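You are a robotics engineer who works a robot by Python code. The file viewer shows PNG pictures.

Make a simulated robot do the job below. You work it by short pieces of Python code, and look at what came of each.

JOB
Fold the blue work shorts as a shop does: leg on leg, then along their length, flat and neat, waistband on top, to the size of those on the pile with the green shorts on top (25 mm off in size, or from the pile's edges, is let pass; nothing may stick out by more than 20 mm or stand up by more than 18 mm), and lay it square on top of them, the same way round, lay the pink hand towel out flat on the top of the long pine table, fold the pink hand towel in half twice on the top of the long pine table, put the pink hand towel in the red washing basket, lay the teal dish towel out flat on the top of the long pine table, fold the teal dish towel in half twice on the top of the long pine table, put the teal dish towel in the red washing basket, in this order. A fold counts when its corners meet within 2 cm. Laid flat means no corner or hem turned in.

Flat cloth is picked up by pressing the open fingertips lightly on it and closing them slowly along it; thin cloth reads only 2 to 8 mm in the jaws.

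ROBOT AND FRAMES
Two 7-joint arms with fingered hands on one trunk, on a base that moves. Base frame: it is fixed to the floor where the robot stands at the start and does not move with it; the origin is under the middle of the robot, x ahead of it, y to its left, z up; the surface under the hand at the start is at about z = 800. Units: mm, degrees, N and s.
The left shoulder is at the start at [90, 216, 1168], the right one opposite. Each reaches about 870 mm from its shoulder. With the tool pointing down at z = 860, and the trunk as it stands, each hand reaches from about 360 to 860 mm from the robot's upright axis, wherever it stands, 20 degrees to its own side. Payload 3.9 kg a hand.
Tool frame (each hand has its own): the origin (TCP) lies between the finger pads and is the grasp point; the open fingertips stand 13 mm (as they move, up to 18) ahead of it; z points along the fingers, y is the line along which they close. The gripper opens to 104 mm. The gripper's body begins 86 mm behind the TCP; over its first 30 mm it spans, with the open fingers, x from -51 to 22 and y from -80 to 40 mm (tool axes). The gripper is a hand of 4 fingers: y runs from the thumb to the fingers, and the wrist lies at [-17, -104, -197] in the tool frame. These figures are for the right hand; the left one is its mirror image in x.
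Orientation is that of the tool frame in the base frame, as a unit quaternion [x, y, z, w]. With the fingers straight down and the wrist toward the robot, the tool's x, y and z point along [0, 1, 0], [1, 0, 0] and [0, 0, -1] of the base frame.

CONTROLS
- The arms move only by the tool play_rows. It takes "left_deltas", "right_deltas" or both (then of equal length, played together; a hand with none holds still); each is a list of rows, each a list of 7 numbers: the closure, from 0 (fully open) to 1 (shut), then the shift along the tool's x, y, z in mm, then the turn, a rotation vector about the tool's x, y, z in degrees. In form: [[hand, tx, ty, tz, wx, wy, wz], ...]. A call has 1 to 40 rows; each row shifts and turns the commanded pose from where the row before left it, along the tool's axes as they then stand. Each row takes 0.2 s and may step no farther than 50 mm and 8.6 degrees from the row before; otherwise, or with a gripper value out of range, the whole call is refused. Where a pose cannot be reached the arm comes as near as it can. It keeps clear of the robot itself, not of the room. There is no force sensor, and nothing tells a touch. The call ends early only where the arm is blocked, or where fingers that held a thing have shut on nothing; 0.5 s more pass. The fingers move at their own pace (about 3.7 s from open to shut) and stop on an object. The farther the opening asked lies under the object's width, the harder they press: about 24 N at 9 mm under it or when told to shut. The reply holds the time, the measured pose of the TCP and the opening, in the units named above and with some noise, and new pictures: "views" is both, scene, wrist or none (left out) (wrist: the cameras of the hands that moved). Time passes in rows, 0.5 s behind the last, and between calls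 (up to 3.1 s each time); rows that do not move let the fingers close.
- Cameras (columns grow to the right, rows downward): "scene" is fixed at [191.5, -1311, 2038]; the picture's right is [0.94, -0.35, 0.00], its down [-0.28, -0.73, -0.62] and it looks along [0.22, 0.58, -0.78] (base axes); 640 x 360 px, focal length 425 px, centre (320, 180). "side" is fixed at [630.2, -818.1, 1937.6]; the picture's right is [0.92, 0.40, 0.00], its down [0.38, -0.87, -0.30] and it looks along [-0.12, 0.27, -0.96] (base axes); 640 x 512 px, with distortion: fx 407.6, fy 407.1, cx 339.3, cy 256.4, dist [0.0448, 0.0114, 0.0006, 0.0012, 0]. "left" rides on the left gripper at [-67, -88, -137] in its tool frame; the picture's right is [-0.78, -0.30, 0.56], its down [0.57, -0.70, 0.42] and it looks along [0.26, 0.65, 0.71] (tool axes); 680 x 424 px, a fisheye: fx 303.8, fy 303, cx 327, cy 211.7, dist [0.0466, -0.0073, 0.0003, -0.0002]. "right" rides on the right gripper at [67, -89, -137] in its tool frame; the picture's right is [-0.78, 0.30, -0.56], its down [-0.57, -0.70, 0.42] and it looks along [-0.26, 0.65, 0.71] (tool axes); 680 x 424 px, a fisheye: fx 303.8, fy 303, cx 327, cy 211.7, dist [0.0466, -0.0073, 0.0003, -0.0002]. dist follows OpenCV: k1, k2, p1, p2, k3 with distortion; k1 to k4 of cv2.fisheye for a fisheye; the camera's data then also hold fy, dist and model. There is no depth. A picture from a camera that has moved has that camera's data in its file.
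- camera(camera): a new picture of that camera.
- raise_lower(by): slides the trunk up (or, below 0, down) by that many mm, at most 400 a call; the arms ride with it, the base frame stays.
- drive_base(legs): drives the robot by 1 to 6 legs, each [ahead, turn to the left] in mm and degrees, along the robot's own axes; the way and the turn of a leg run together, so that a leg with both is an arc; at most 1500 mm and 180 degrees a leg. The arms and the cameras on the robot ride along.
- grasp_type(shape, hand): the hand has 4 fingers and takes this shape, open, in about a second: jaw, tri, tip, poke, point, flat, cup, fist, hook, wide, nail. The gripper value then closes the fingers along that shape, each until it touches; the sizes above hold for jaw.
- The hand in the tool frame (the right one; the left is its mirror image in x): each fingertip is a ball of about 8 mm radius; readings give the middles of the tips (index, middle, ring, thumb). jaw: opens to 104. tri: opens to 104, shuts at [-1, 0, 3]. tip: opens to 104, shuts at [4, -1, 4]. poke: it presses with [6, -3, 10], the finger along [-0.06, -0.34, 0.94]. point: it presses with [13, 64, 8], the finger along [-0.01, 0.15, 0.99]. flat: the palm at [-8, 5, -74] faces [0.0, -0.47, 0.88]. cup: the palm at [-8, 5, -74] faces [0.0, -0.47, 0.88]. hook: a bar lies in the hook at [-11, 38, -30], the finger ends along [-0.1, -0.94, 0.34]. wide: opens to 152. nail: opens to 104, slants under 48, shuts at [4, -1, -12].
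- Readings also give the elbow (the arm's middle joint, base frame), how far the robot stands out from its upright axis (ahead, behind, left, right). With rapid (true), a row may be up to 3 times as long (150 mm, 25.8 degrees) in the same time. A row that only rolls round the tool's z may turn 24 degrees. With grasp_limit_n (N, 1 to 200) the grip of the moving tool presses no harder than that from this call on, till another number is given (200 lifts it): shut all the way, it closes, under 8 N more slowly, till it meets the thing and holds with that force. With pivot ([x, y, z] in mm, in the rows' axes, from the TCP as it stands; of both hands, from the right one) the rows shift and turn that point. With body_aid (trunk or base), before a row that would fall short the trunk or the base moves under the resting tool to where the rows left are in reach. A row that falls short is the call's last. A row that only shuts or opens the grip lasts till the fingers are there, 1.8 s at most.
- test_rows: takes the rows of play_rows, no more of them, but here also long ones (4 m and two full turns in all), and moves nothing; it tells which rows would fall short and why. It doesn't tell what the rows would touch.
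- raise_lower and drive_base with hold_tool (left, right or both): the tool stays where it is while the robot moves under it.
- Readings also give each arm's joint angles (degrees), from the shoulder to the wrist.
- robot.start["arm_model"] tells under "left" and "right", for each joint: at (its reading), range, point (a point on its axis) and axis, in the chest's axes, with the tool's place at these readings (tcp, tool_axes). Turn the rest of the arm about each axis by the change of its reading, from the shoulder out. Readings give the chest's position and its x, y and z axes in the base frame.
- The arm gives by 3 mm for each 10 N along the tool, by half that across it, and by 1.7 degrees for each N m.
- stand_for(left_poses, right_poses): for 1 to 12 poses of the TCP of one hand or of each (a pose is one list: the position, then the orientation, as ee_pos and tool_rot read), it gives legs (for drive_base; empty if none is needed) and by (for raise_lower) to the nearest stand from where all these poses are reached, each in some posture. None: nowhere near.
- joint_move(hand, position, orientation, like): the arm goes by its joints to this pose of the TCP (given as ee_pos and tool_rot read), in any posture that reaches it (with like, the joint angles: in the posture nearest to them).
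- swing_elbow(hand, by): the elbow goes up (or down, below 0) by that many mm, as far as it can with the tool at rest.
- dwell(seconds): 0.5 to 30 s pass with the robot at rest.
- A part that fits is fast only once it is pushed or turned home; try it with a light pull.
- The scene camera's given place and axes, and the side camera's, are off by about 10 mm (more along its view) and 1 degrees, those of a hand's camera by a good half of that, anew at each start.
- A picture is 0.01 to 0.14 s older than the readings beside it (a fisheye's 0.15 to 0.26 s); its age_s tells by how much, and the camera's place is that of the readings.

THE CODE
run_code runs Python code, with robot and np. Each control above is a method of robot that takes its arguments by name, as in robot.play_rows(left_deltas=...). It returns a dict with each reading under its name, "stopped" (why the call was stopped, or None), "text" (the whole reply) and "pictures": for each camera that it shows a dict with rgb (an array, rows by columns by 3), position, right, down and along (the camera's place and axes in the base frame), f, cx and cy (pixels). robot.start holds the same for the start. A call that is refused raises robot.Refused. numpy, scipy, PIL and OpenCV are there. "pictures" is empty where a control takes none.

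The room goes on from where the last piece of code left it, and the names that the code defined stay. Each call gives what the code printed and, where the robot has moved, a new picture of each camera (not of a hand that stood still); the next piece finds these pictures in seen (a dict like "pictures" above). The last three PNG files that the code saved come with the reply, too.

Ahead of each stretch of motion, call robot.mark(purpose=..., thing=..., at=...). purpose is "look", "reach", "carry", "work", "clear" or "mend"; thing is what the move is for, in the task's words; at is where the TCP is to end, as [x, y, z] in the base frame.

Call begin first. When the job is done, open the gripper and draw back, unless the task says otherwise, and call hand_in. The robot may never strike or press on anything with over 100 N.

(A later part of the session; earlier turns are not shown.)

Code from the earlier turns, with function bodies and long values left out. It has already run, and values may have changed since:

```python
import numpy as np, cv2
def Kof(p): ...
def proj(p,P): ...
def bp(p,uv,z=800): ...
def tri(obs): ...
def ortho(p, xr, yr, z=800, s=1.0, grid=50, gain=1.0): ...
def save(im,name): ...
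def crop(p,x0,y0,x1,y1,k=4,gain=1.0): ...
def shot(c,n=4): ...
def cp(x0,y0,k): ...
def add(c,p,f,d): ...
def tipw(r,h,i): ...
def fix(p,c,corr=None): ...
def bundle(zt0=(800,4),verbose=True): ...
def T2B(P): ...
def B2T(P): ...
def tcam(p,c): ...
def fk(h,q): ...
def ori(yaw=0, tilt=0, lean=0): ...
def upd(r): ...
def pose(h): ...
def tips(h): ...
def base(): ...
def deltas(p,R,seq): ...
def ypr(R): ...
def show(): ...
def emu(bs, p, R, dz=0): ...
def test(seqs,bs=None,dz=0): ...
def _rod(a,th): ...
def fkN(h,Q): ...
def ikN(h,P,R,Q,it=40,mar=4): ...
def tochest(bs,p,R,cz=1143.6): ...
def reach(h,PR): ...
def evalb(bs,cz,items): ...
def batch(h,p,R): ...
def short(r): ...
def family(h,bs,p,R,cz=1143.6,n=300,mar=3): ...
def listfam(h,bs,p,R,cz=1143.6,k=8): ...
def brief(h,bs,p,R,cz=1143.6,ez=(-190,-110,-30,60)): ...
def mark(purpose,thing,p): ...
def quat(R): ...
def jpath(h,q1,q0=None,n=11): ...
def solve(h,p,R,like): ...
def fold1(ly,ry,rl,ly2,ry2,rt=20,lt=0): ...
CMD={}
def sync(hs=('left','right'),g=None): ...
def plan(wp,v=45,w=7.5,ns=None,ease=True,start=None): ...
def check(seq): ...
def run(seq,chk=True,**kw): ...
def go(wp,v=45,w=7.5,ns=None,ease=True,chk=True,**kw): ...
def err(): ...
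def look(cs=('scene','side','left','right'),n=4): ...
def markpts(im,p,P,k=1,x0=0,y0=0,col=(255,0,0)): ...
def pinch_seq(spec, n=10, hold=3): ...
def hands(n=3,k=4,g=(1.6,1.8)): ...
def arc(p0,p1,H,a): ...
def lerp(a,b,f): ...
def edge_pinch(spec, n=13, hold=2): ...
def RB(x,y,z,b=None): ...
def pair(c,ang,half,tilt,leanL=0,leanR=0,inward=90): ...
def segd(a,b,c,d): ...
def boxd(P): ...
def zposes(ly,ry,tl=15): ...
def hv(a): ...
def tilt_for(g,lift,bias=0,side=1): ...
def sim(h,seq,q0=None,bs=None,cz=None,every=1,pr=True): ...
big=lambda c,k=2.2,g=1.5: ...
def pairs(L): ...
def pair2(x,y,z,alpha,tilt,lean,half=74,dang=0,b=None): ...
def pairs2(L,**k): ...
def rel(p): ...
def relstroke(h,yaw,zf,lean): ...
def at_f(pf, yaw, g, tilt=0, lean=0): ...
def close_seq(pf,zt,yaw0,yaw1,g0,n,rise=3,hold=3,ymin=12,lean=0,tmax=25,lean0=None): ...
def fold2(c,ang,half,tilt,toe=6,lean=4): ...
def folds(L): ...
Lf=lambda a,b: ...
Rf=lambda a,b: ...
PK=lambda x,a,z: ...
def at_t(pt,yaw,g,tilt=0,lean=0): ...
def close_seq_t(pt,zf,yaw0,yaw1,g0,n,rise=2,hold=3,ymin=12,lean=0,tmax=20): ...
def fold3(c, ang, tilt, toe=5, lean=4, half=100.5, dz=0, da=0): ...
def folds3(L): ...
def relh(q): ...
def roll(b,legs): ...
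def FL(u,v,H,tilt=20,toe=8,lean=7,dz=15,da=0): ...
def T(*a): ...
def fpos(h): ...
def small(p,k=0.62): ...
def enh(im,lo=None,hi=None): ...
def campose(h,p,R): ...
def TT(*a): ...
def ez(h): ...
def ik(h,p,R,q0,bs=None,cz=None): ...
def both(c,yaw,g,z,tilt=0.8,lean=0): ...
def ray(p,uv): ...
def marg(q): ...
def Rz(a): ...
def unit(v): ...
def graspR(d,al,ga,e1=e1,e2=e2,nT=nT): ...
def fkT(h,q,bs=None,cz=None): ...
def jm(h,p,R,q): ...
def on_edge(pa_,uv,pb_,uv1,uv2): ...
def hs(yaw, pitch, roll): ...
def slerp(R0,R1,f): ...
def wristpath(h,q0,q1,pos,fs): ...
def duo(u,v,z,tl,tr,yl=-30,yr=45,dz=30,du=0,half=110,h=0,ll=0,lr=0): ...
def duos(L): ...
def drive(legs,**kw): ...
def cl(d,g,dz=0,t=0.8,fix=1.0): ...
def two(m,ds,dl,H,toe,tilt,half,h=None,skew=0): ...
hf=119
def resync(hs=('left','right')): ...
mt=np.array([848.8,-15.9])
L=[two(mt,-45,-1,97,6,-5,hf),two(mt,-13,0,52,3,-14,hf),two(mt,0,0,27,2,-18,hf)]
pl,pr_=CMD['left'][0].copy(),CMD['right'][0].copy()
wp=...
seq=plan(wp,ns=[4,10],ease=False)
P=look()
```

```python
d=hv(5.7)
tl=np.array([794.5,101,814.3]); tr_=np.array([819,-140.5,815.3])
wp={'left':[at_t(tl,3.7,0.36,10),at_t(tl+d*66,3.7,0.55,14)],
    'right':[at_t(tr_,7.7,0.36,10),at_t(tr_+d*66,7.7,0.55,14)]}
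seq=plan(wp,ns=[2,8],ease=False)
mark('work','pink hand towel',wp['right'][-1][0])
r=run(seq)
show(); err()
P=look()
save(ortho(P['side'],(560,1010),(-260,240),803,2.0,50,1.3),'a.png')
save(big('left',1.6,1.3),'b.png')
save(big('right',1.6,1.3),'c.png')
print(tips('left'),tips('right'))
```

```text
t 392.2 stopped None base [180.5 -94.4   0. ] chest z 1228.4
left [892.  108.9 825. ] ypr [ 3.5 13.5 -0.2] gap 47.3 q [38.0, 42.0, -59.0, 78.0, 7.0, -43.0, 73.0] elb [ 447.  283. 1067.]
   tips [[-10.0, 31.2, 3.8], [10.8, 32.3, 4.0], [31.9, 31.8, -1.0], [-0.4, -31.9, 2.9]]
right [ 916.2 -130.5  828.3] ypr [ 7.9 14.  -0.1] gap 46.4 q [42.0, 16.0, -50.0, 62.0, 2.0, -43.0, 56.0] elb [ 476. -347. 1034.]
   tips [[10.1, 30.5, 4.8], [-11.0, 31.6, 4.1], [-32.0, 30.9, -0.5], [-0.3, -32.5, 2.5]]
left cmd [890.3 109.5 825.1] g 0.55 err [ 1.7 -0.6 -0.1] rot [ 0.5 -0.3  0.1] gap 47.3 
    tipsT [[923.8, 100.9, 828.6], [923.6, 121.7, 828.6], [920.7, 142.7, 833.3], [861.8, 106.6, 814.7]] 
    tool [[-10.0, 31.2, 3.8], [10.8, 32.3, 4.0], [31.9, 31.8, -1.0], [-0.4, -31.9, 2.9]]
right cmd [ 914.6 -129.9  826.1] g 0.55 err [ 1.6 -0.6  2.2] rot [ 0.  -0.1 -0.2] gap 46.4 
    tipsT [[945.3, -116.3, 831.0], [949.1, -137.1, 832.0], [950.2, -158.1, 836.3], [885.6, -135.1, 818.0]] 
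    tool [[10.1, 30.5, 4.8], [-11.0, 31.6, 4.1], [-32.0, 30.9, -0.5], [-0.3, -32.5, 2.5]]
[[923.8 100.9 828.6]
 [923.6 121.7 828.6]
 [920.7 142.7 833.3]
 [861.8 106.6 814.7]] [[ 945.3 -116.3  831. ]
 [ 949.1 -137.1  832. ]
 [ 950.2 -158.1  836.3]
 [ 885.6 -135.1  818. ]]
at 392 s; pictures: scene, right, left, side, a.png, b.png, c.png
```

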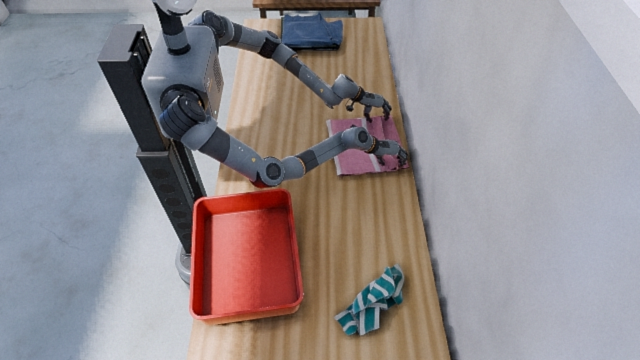

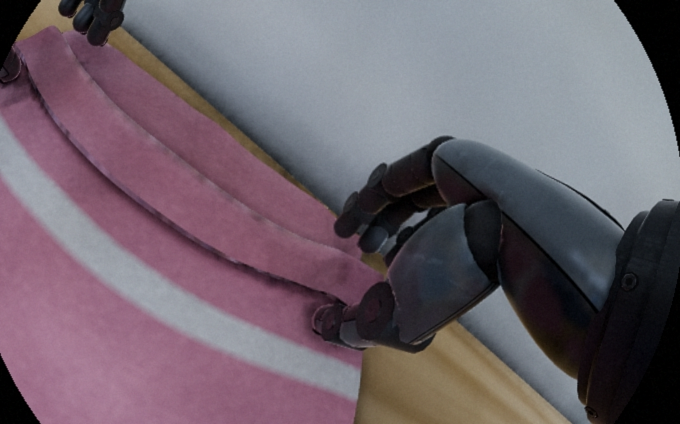

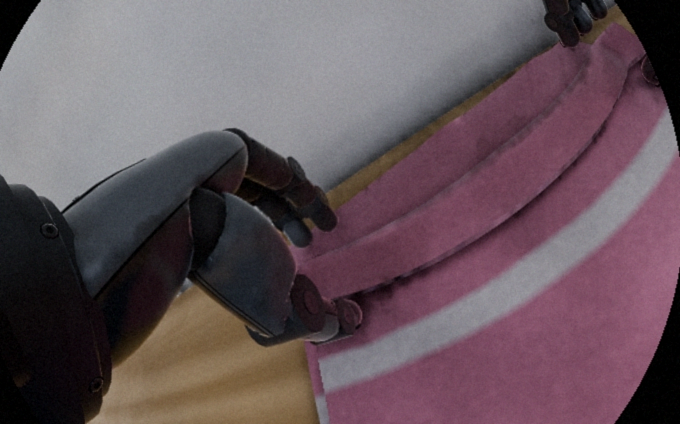

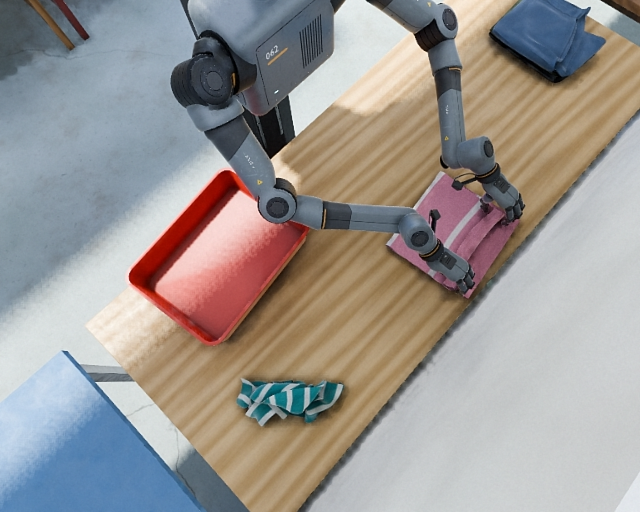

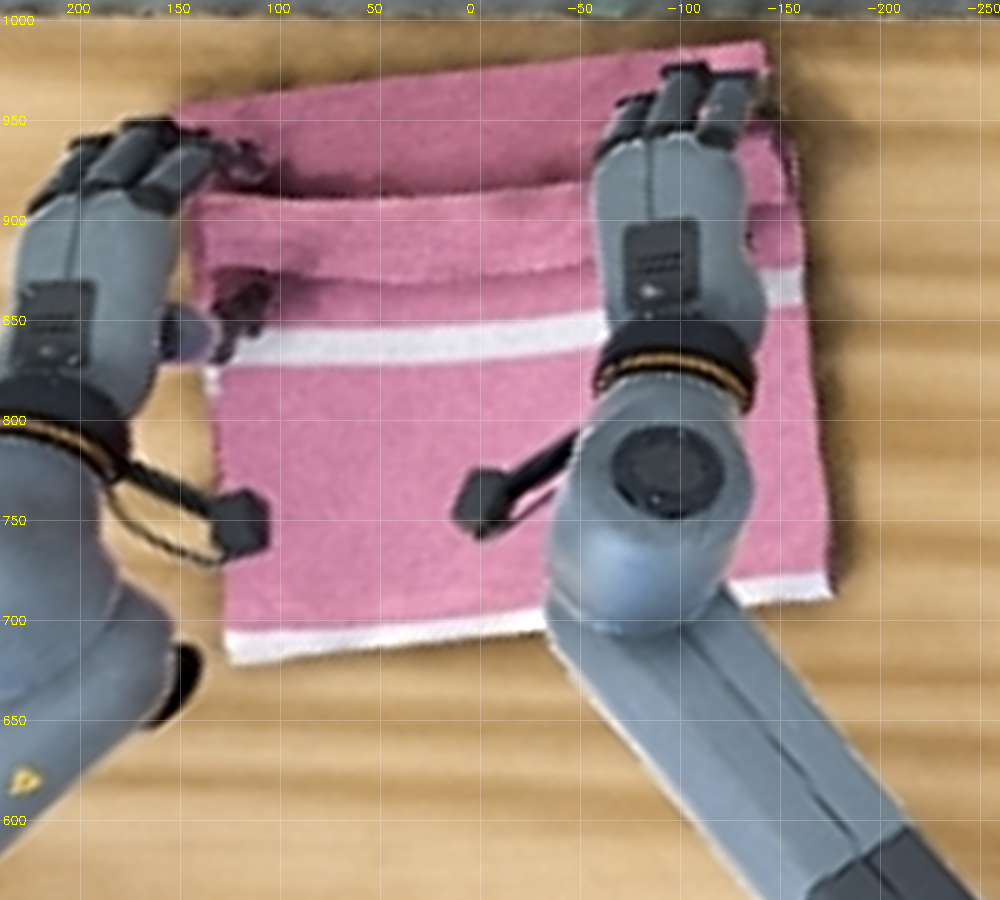

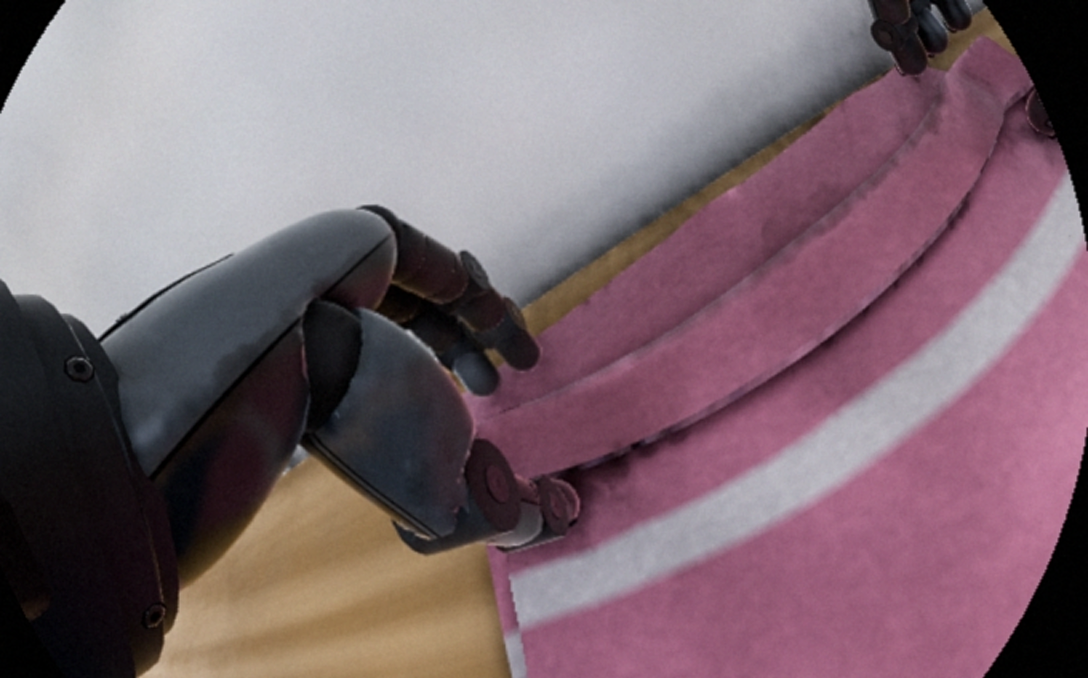

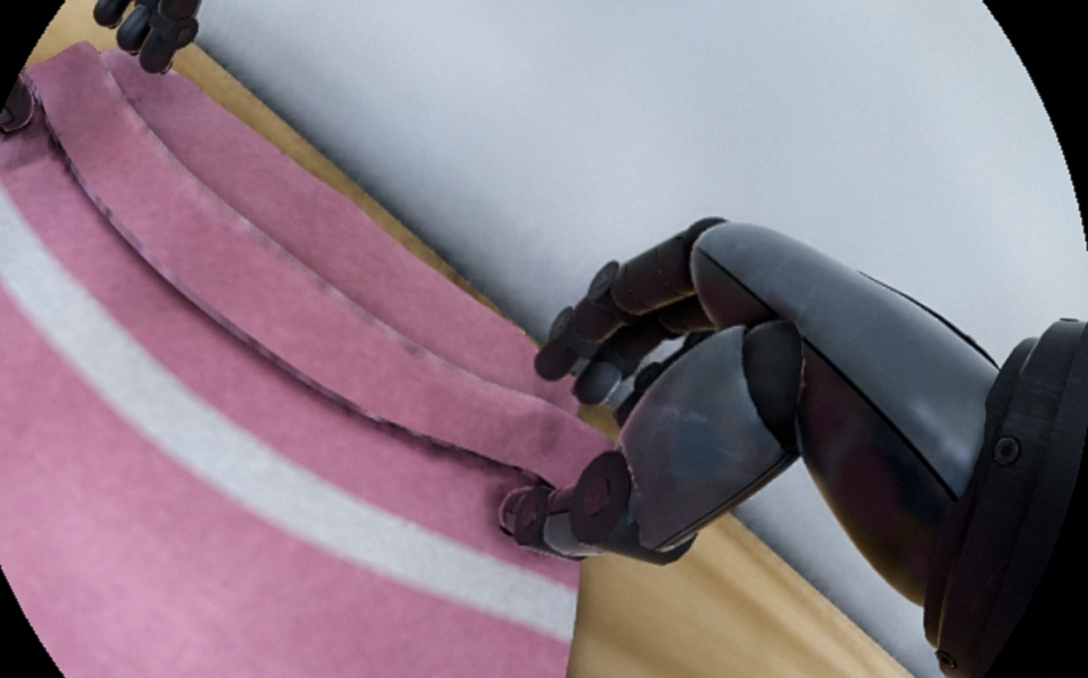

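```python
d=hv(5.7)
tl1=tl+d*66; tr1=tr_+d*66
tl2=tl1-d*45; tr2=tr1-d*45
wp={'left':[at_t(tl2,3.7,0.58,22)],'right':[at_t(tr2,7.7,0.58,22)]}
seq=plan(wp,ns=[5],ease=False)
mark('mend','pink hand towel',wp['right'][-1][0])
r=run(seq)
err()
P=look()
save(ortho(P['side'],(560,1010),(-260,240),803,2.0,50,1.3),'a.png')
save(big('left',1.6,1.3),'b.png')
save(crop(P['scene'],290,90,430,190,7,1.2),'c.png')
```

```text
left cmd [842.3 104.8 828.7] g 0.58 err [ 1.4  0.2 -0.2] rot [ 0.2 -0.   0.1] gap 44.1 
    tipsT [[874.2, 98.6, 835.6], [871.9, 117.5, 835.6], [869.4, 138.3, 840.5], [816.1, 102.7, 814.7]] 
    tool [[-8.4, 30.5, 4.5], [10.6, 29.5, 4.1], [31.5, 30.2, -0.8], [-0.6, -30.9, 2.5]]
right cmd [ 866.7 -134.8  829.7] g 0.58 err [ 1.5 -0.5  2.2] rot [ 0. -0.  0.] gap 43.8 
    tipsT [[895.4, -121.8, 839.8], [898.4, -142.1, 839.5], [900.7, -162.9, 843.0], [840.1, -139.1, 817.8]] 
    tool [[9.7, 29.7, 3.5], [-10.8, 29.8, 3.8], [-31.7, 30.7, 0.4], [-0.1, -31.5, 2.5]]
at 394 s; pictures: scene, right, left, side, a.png, b.png, c.png
```

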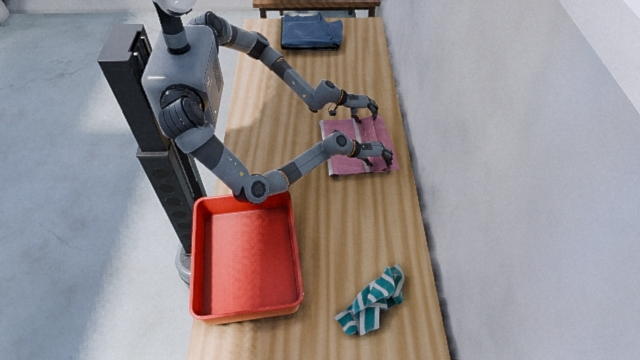

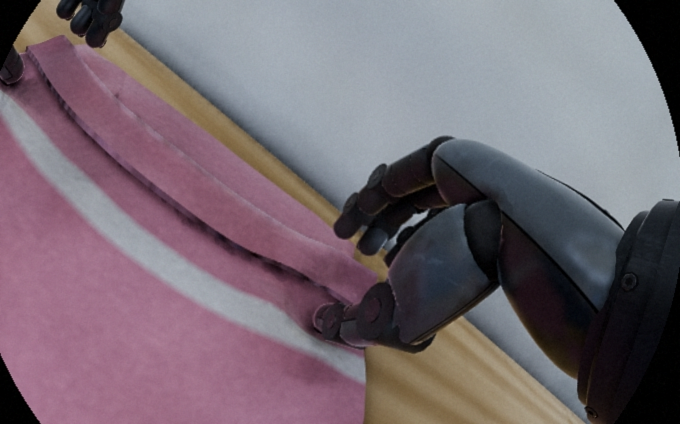

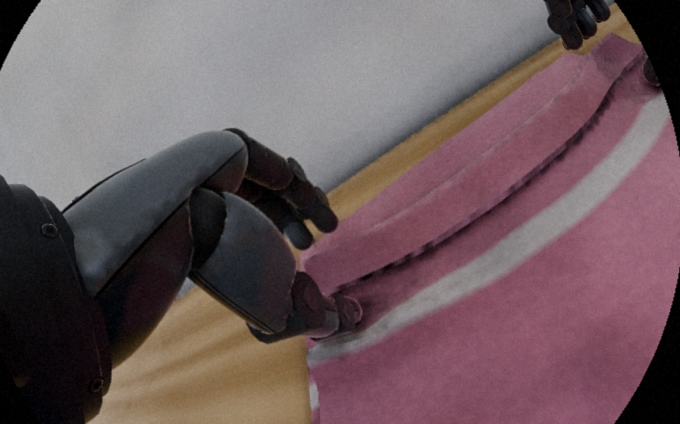

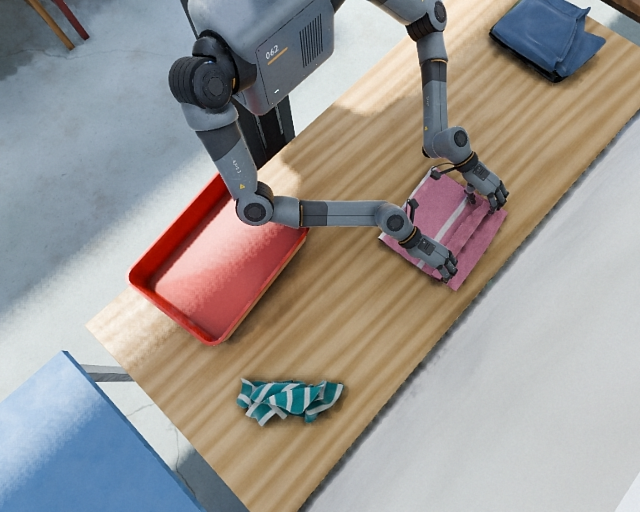

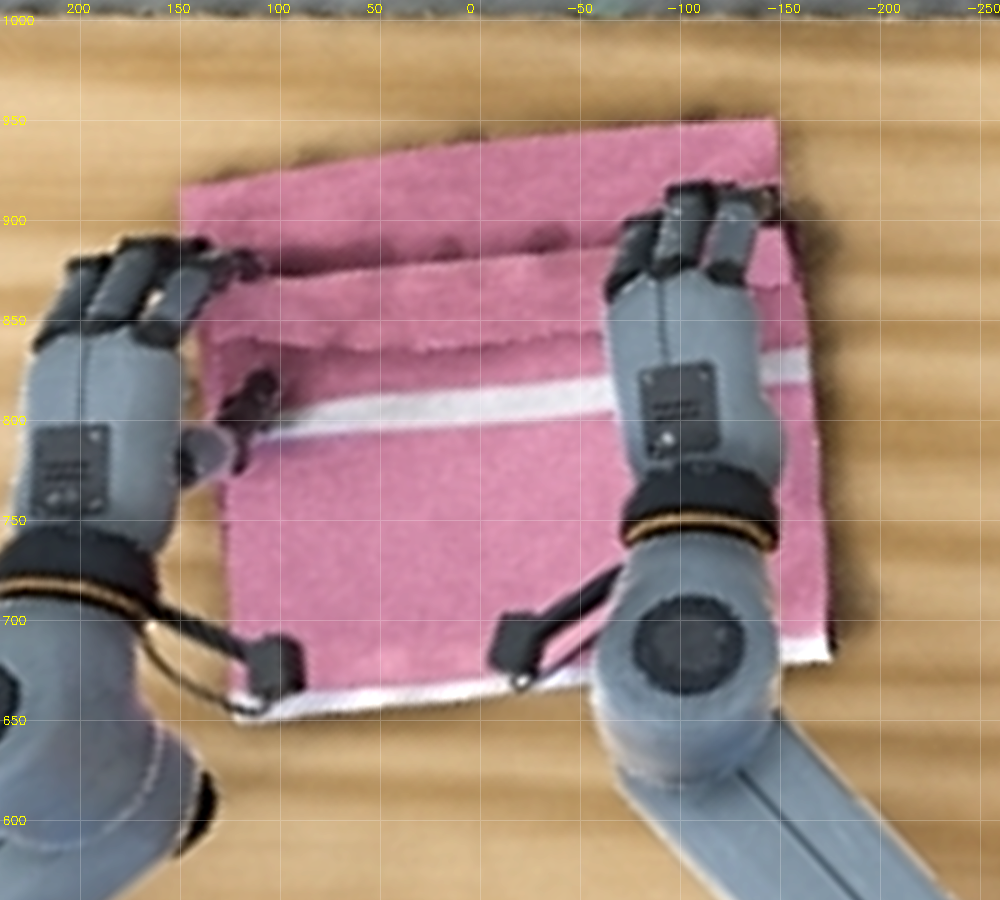

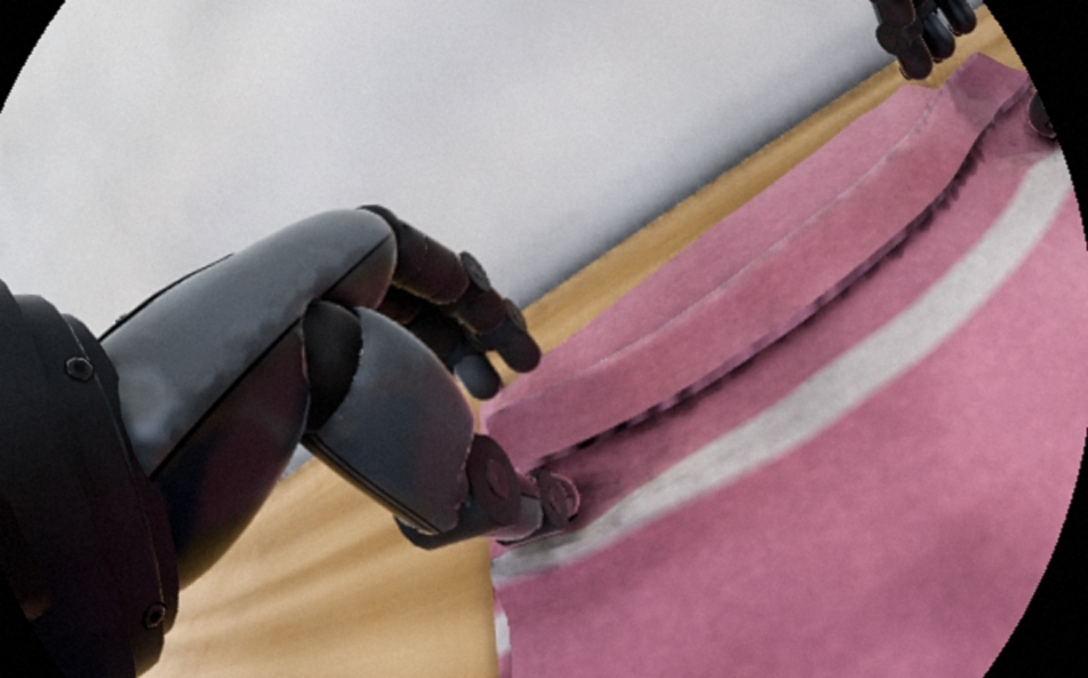

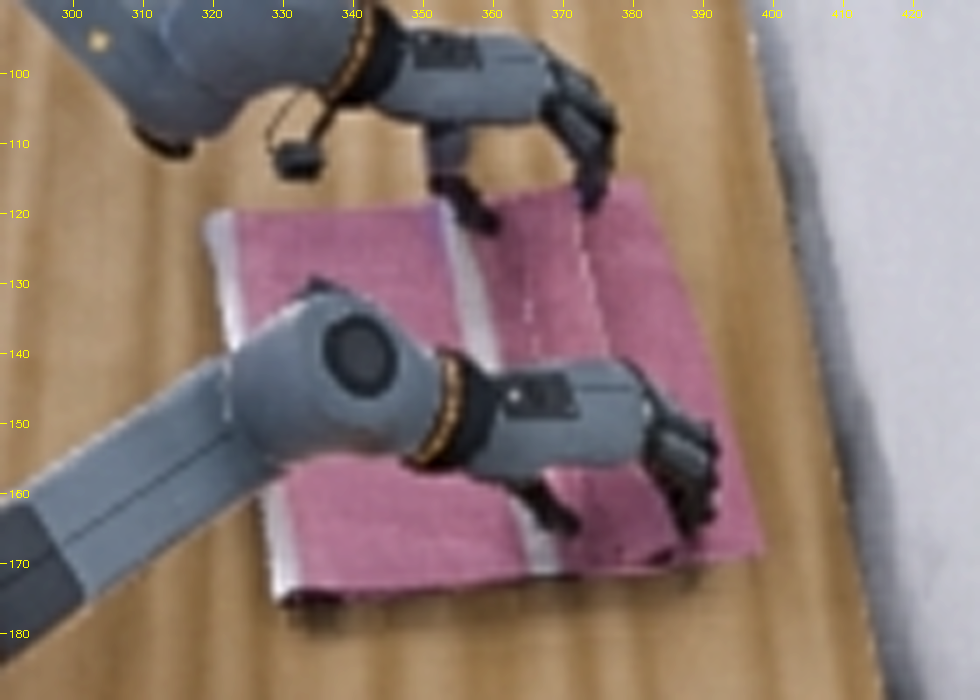

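```python
tl3=tl2+d*10; tr3=tr2+d*8
wp={'left':[at_t(tl2+d*6,3.7,0.76,26),at_t(tl3,3.7,0.88,20),at_t(tl3,3.7,0.88,8)],
    'right':[at_t(tr2+d*5,7.7,0.74,26),at_t(tr3,7.7,0.85,20),at_t(tr3,7.7,0.85,7)]}
seq=plan(wp,ns=[4,3,2],ease=False)
o=sim('right',seq['right'],every=2)
mark('work','pink hand towel',wp['right'][-1][0])
r=run(seq)
err()
P=look()
save(ortho(P['side'],(560,1010),(-260,240),803,2.0,50,1.3),'a.png')
save(big('left',1.6,1.3),'b.png')
save(big('right',1.6,1.3),'c.png')
```

```text
0 [ 866. -135.  830.] e 0.0 [30, 20, -50, 75, -18, -41, 68] el [ 421. -382.  999.] wr [ 696. -175.  970.] box 395.0
2 [ 864. -135.  829.] e 0.0 [28, 20, -49, 75, -23, -39, 70] el [ 414. -382.  994.] wr [ 690. -176.  962.] box 391.0
4 [ 863. -136.  827.] e 0.0 [29, 20, -49, 75, -21, -40, 69] el [ 416. -382.  996.] wr [ 691. -176.  964.] box 391.0
6 [ 862. -136.  824.] e 0.0 [31, 21, -50, 76, -13, -43, 65] el [ 425. -382. 1002.] wr [ 701. -175.  973.] box 399.0
8 [ 864. -135.  821.] e 0.0 [38, 20, -51, 74, 9, -53, 53] el [ 458. -373. 1025.] wr [ 740. -169. 1003.] box 432.0
left cmd [839.8 105.  819.6] g 0.88 err [ 1.2 -0.2  0.4] rot [-0. -0. -0.] gap 7.2 
    tipsT [[850.1, 98.4, 818.4], [852.0, 116.2, 817.8], [845.1, 135.0, 821.3], [830.5, 103.7, 816.9]] 
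    tool [[-7.0, 8.3, 2.8], [10.6, 11.2, 3.8], [29.8, 6.1, -0.5], [-0.5, -10.9, 1.6]]
right cmd [ 863.8 -135.5  820.5] g 0.85 err [1.7 0.7 1.5] rot [ 0.1 -0.2 -0.1] gap 9.9 
    tipsT [[874.5, -124.9, 820.4], [879.5, -143.9, 820.3], [877.2, -163.3, 823.0], [854.2, -136.0, 817.9]] 
    tool [[8.6, 9.9, 2.8], [-10.9, 12.3, 3.2], [-29.8, 7.7, 0.0], [0.4, -11.8, 2.7]]
at 397 s; pictures: scene, right, left, side, a.png, b.png, c.png
```

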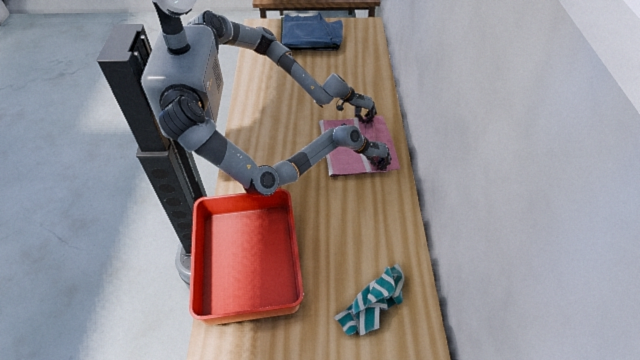

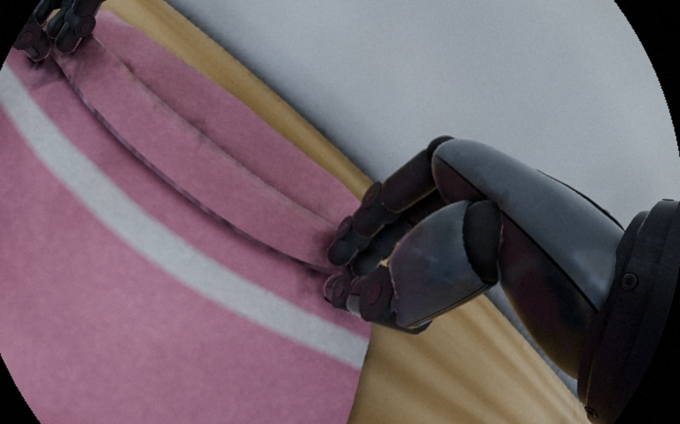

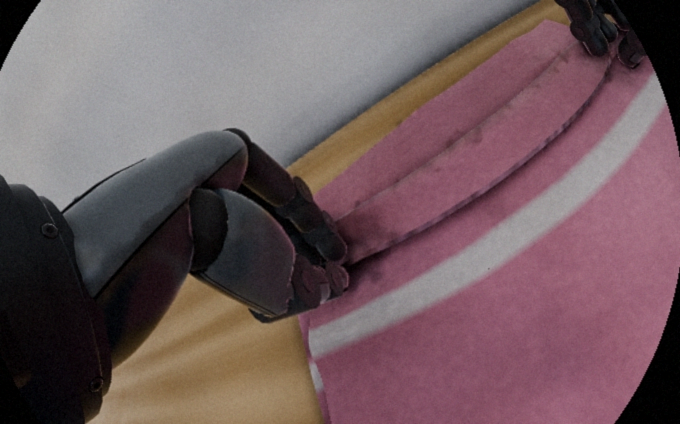

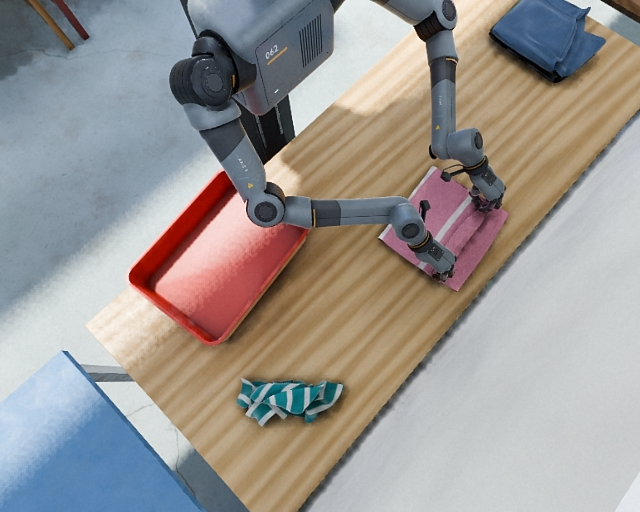

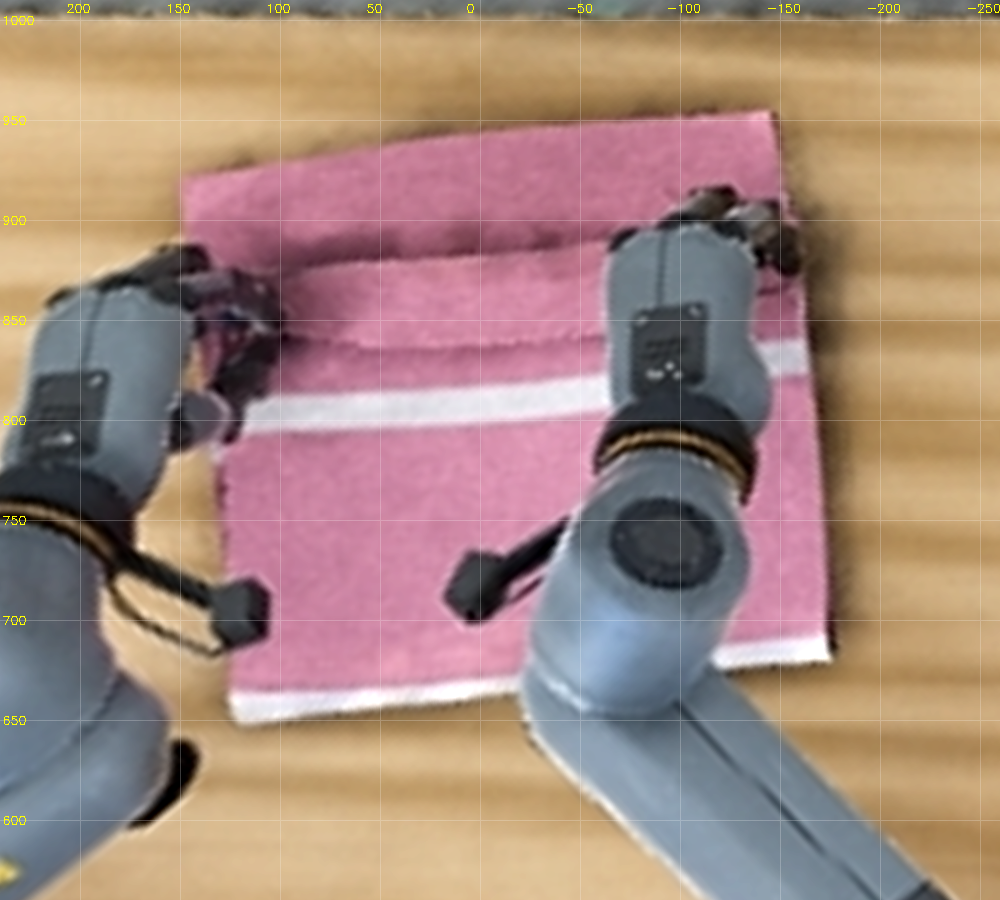

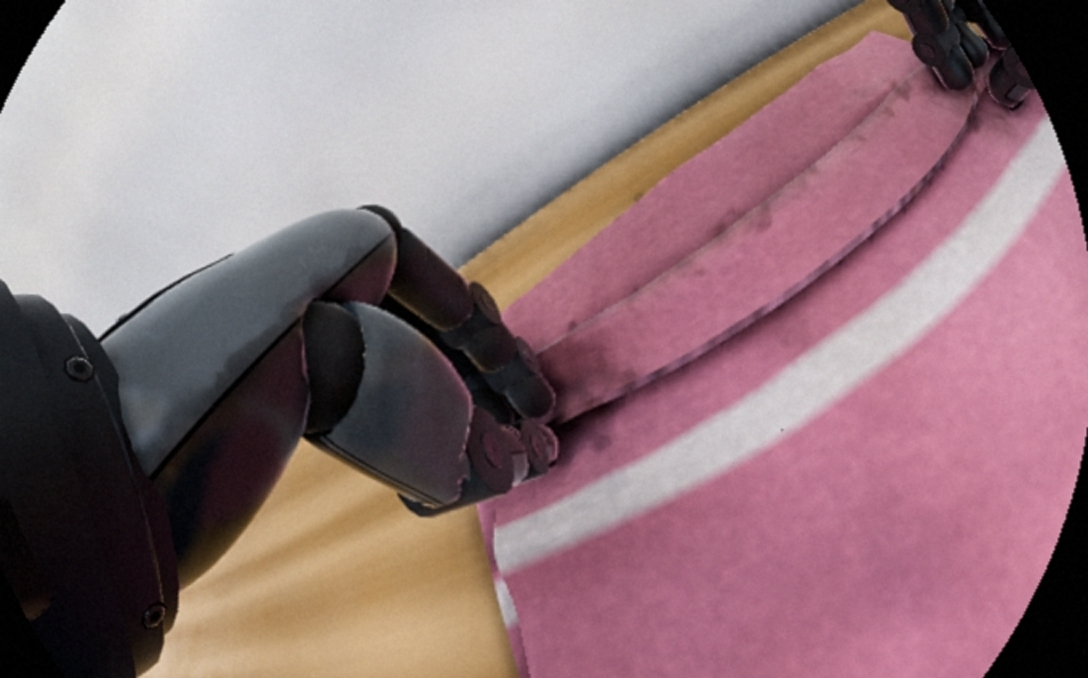

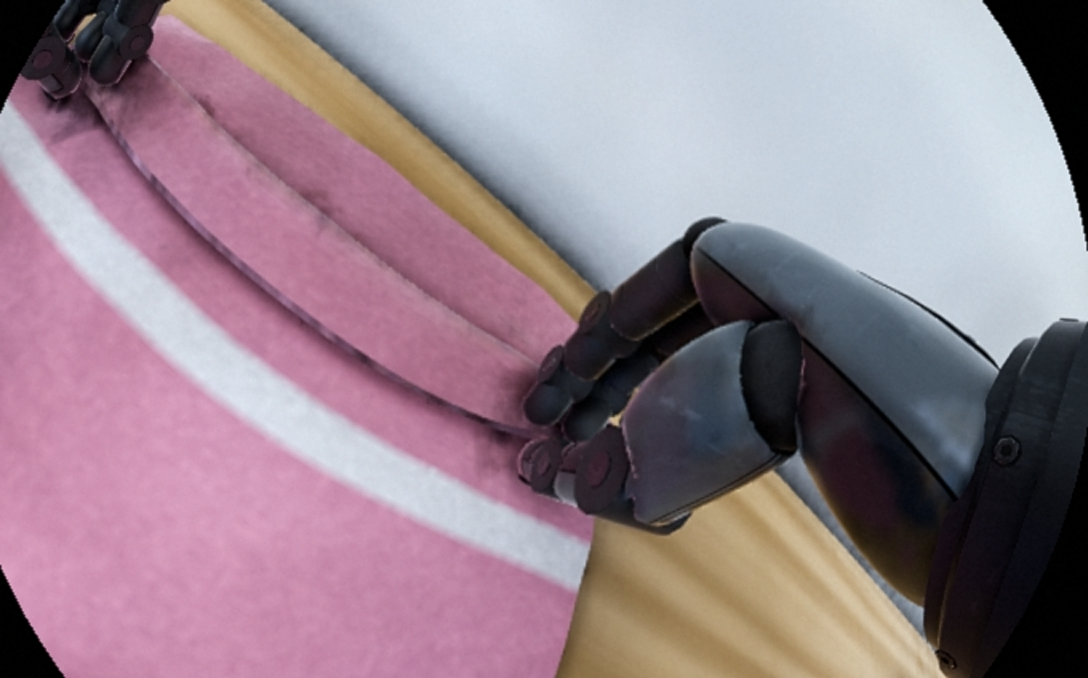

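```python
tl4=np.array([828.5,103.5,814.3]); tr4=np.array([851.5,-136.8,815.2])
def opst(pt,yaw,gs,dzf=3.0):
    return [at_t(pt,yaw,g,np.degrees(np.arcsin((dzf+1)/(2*(60-51*g))))) for g in gs]
gs=np.linspace(0.8,0.35,10)
seq={'left':opst(tl4,3.7,gs),'right':opst(tr4,7.7,gs)}
mark('work','pink hand towel',seq['right'][-1][0])
r=run(seq)
err()
P=look()
save(ortho(P['side'],(560,1010),(-260,240),803,2.0,50,1.3),'a.png')
save(big('left',1.6,1.3),'b.png')
save(big('right',1.6,1.3),'c.png')
```

```text
left cmd [870.4 106.2 819.5] g 0.35 err [ 1.4 -0.2 -0.4] rot [-0.1 -0.  -0.1] gap 70.5 
    tipsT [[913.6, 97.5, 817.8], [913.6, 119.4, 817.5], [910.5, 141.7, 821.5], [824.4, 102.3, 814.1]] 
    tool [[-11.2, 41.1, 3.4], [10.6, 42.5, 3.7], [33.1, 41.1, -0.4], [-0.5, -47.7, 2.6]]
right cmd [ 893.1 -131.2  820.4] g 0.35 err [2.2 0.9 1.1] rot [-0.   0.1 -0.2] gap 68.7 
    tipsT [[934.5, -113.1, 819.2], [938.4, -135.3, 819.6], [940.3, -157.5, 823.1], [851.5, -136.7, 816.4]] 
    tool [[11.6, 41.1, 4.3], [-10.9, 41.9, 3.9], [-33.2, 40.9, 0.3], [-0.4, -44.4, 3.0]]
at 400 s; pictures: scene, right, left, side, a.png, b.png, c.png
```

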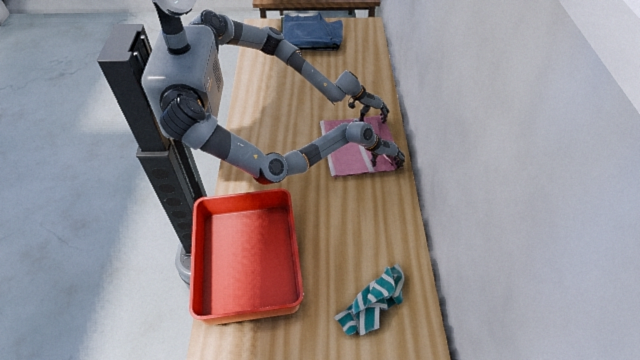

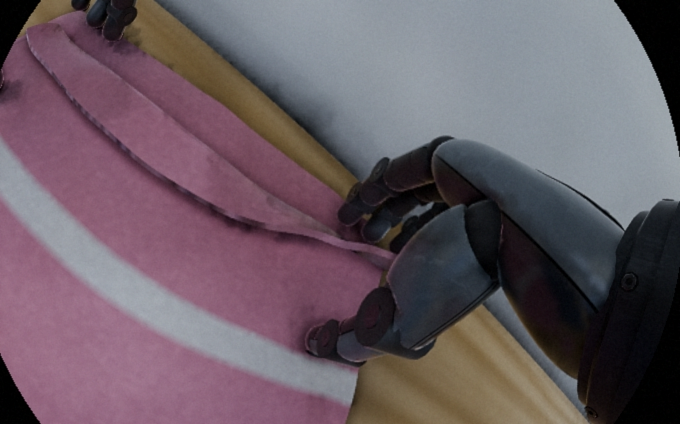

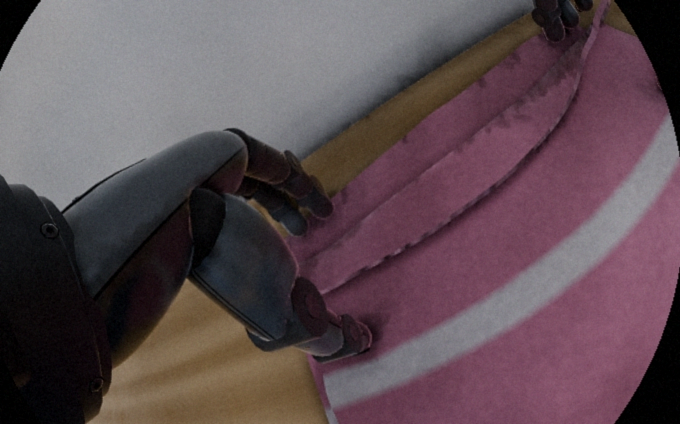

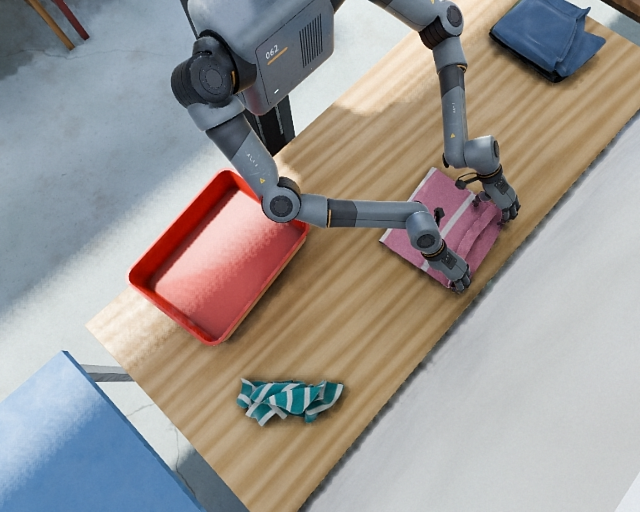

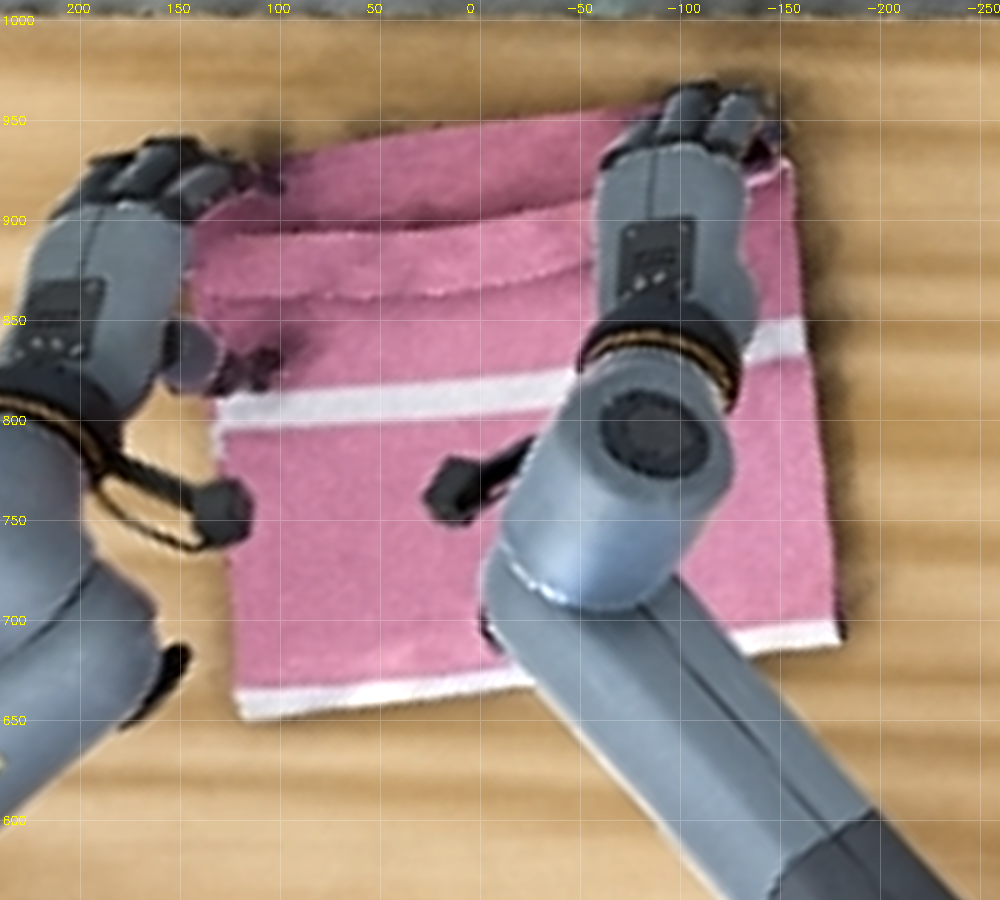

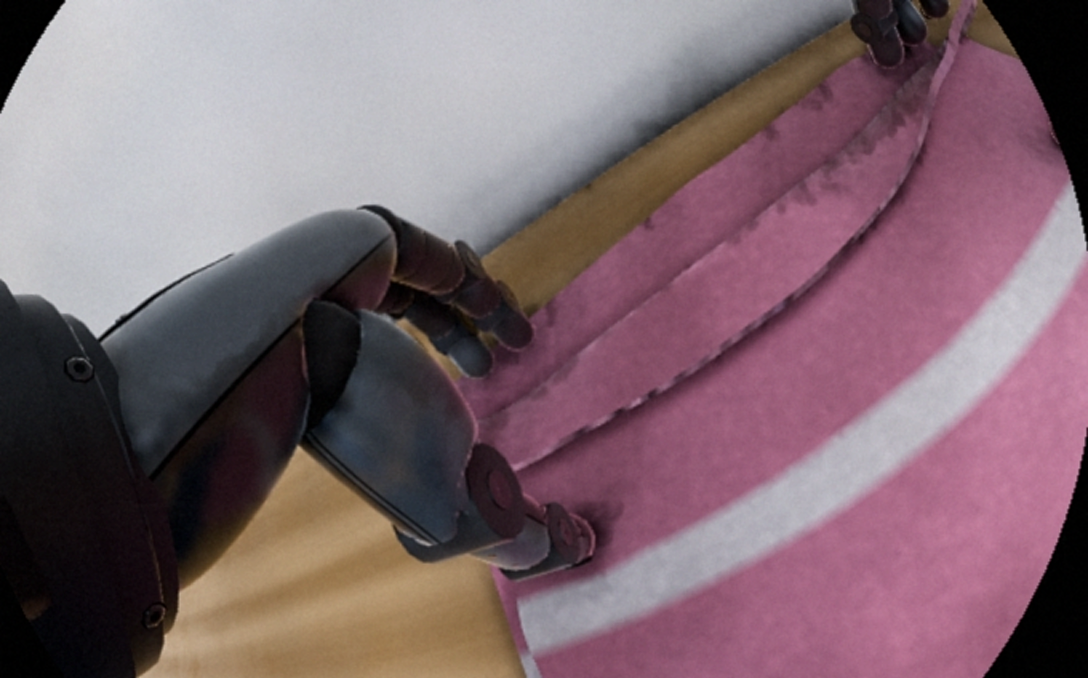

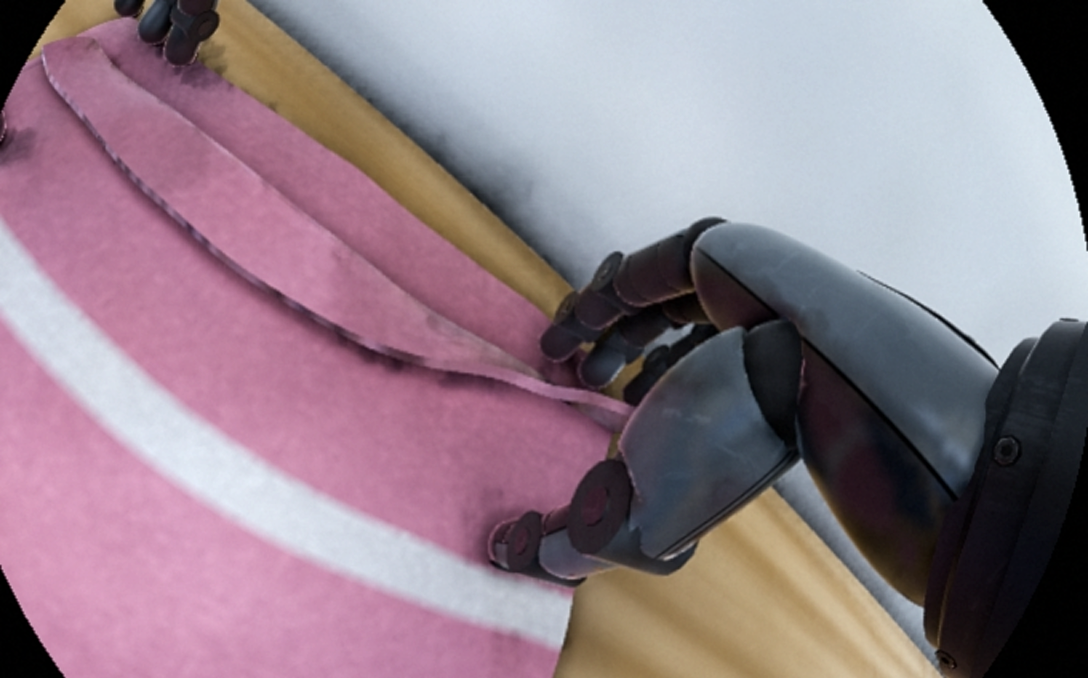

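```python
def at_ty(pt,yaw,g,y,tilt):
    R=ori(yaw,tilt,0); return (np.asarray(pt,float)-R@[0,-y,3.0],R,g)
tl5=np.array([826.5,103,814.2])
wp={'left':[at_t(tl5,3.7,0.42,20),at_t(tl5,3.7,0.72,28),at_ty(tl5,3.7,0.85,13,20),at_ty(tl5,3.7,0.85,12,5)],
    'right':[at_t(tr4,7.7,0.35,15),at_t(tr4,7.7,0.35,22),at_t(tr4,7.7,0.35,22),at_t(tr4,7.7,0.35,22)]}
seq=plan(wp,ns=[3,6,3,2],ease=False)
gs=np.linspace(0.8,0.15,14)
seq['left']+=opst(tl5,3.7,gs,1.3); seq['right']+=[seq['right'][-1]]*len(gs)
mark('work','pink hand towel',seq['left'][-1][0])
r=run(seq)
err()
P=look()
save(ortho(P['side'],(560,1010),(-260,240),803,2.0,50,1.3),'a.png')
save(big('left',1.6,1.3),'b.png')
save(big('right',1.6,1.3),'c.png')
```

```text
left cmd [878.7 106.4 818.5] g 0.15 err [ 2.2 -0.   0.2] rot [-0.2 -0.2  0.2] gap 90.8 
    tipsT [[932.6, 97.6, 815.8], [932.4, 120.7, 816.0], [931.0, 143.7, 819.8], [828.5, 102.8, 814.1]] 
    tool [[-11.9, 51.1, 4.2], [11.2, 52.3, 4.0], [34.2, 52.4, 0.1], [-0.3, -52.5, 3.3]]
right cmd [ 889.  -131.7  834. ] g 0.35 err [1.8 0.6 0.8] rot [0.  0.1 0. ] gap 48.4 
    tipsT [[919.9, -117.2, 842.4], [922.1, -138.2, 842.7], [919.0, -159.2, 844.4], [860.9, -135.1, 818.8]] 
    tool [[9.9, 31.2, 4.4], [-11.2, 30.8, 3.9], [-31.6, 26.0, 0.0], [0.1, -34.0, 3.6]]
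at 406 s; pictures: scene, right, left, side, a.png, b.png, c.png
```

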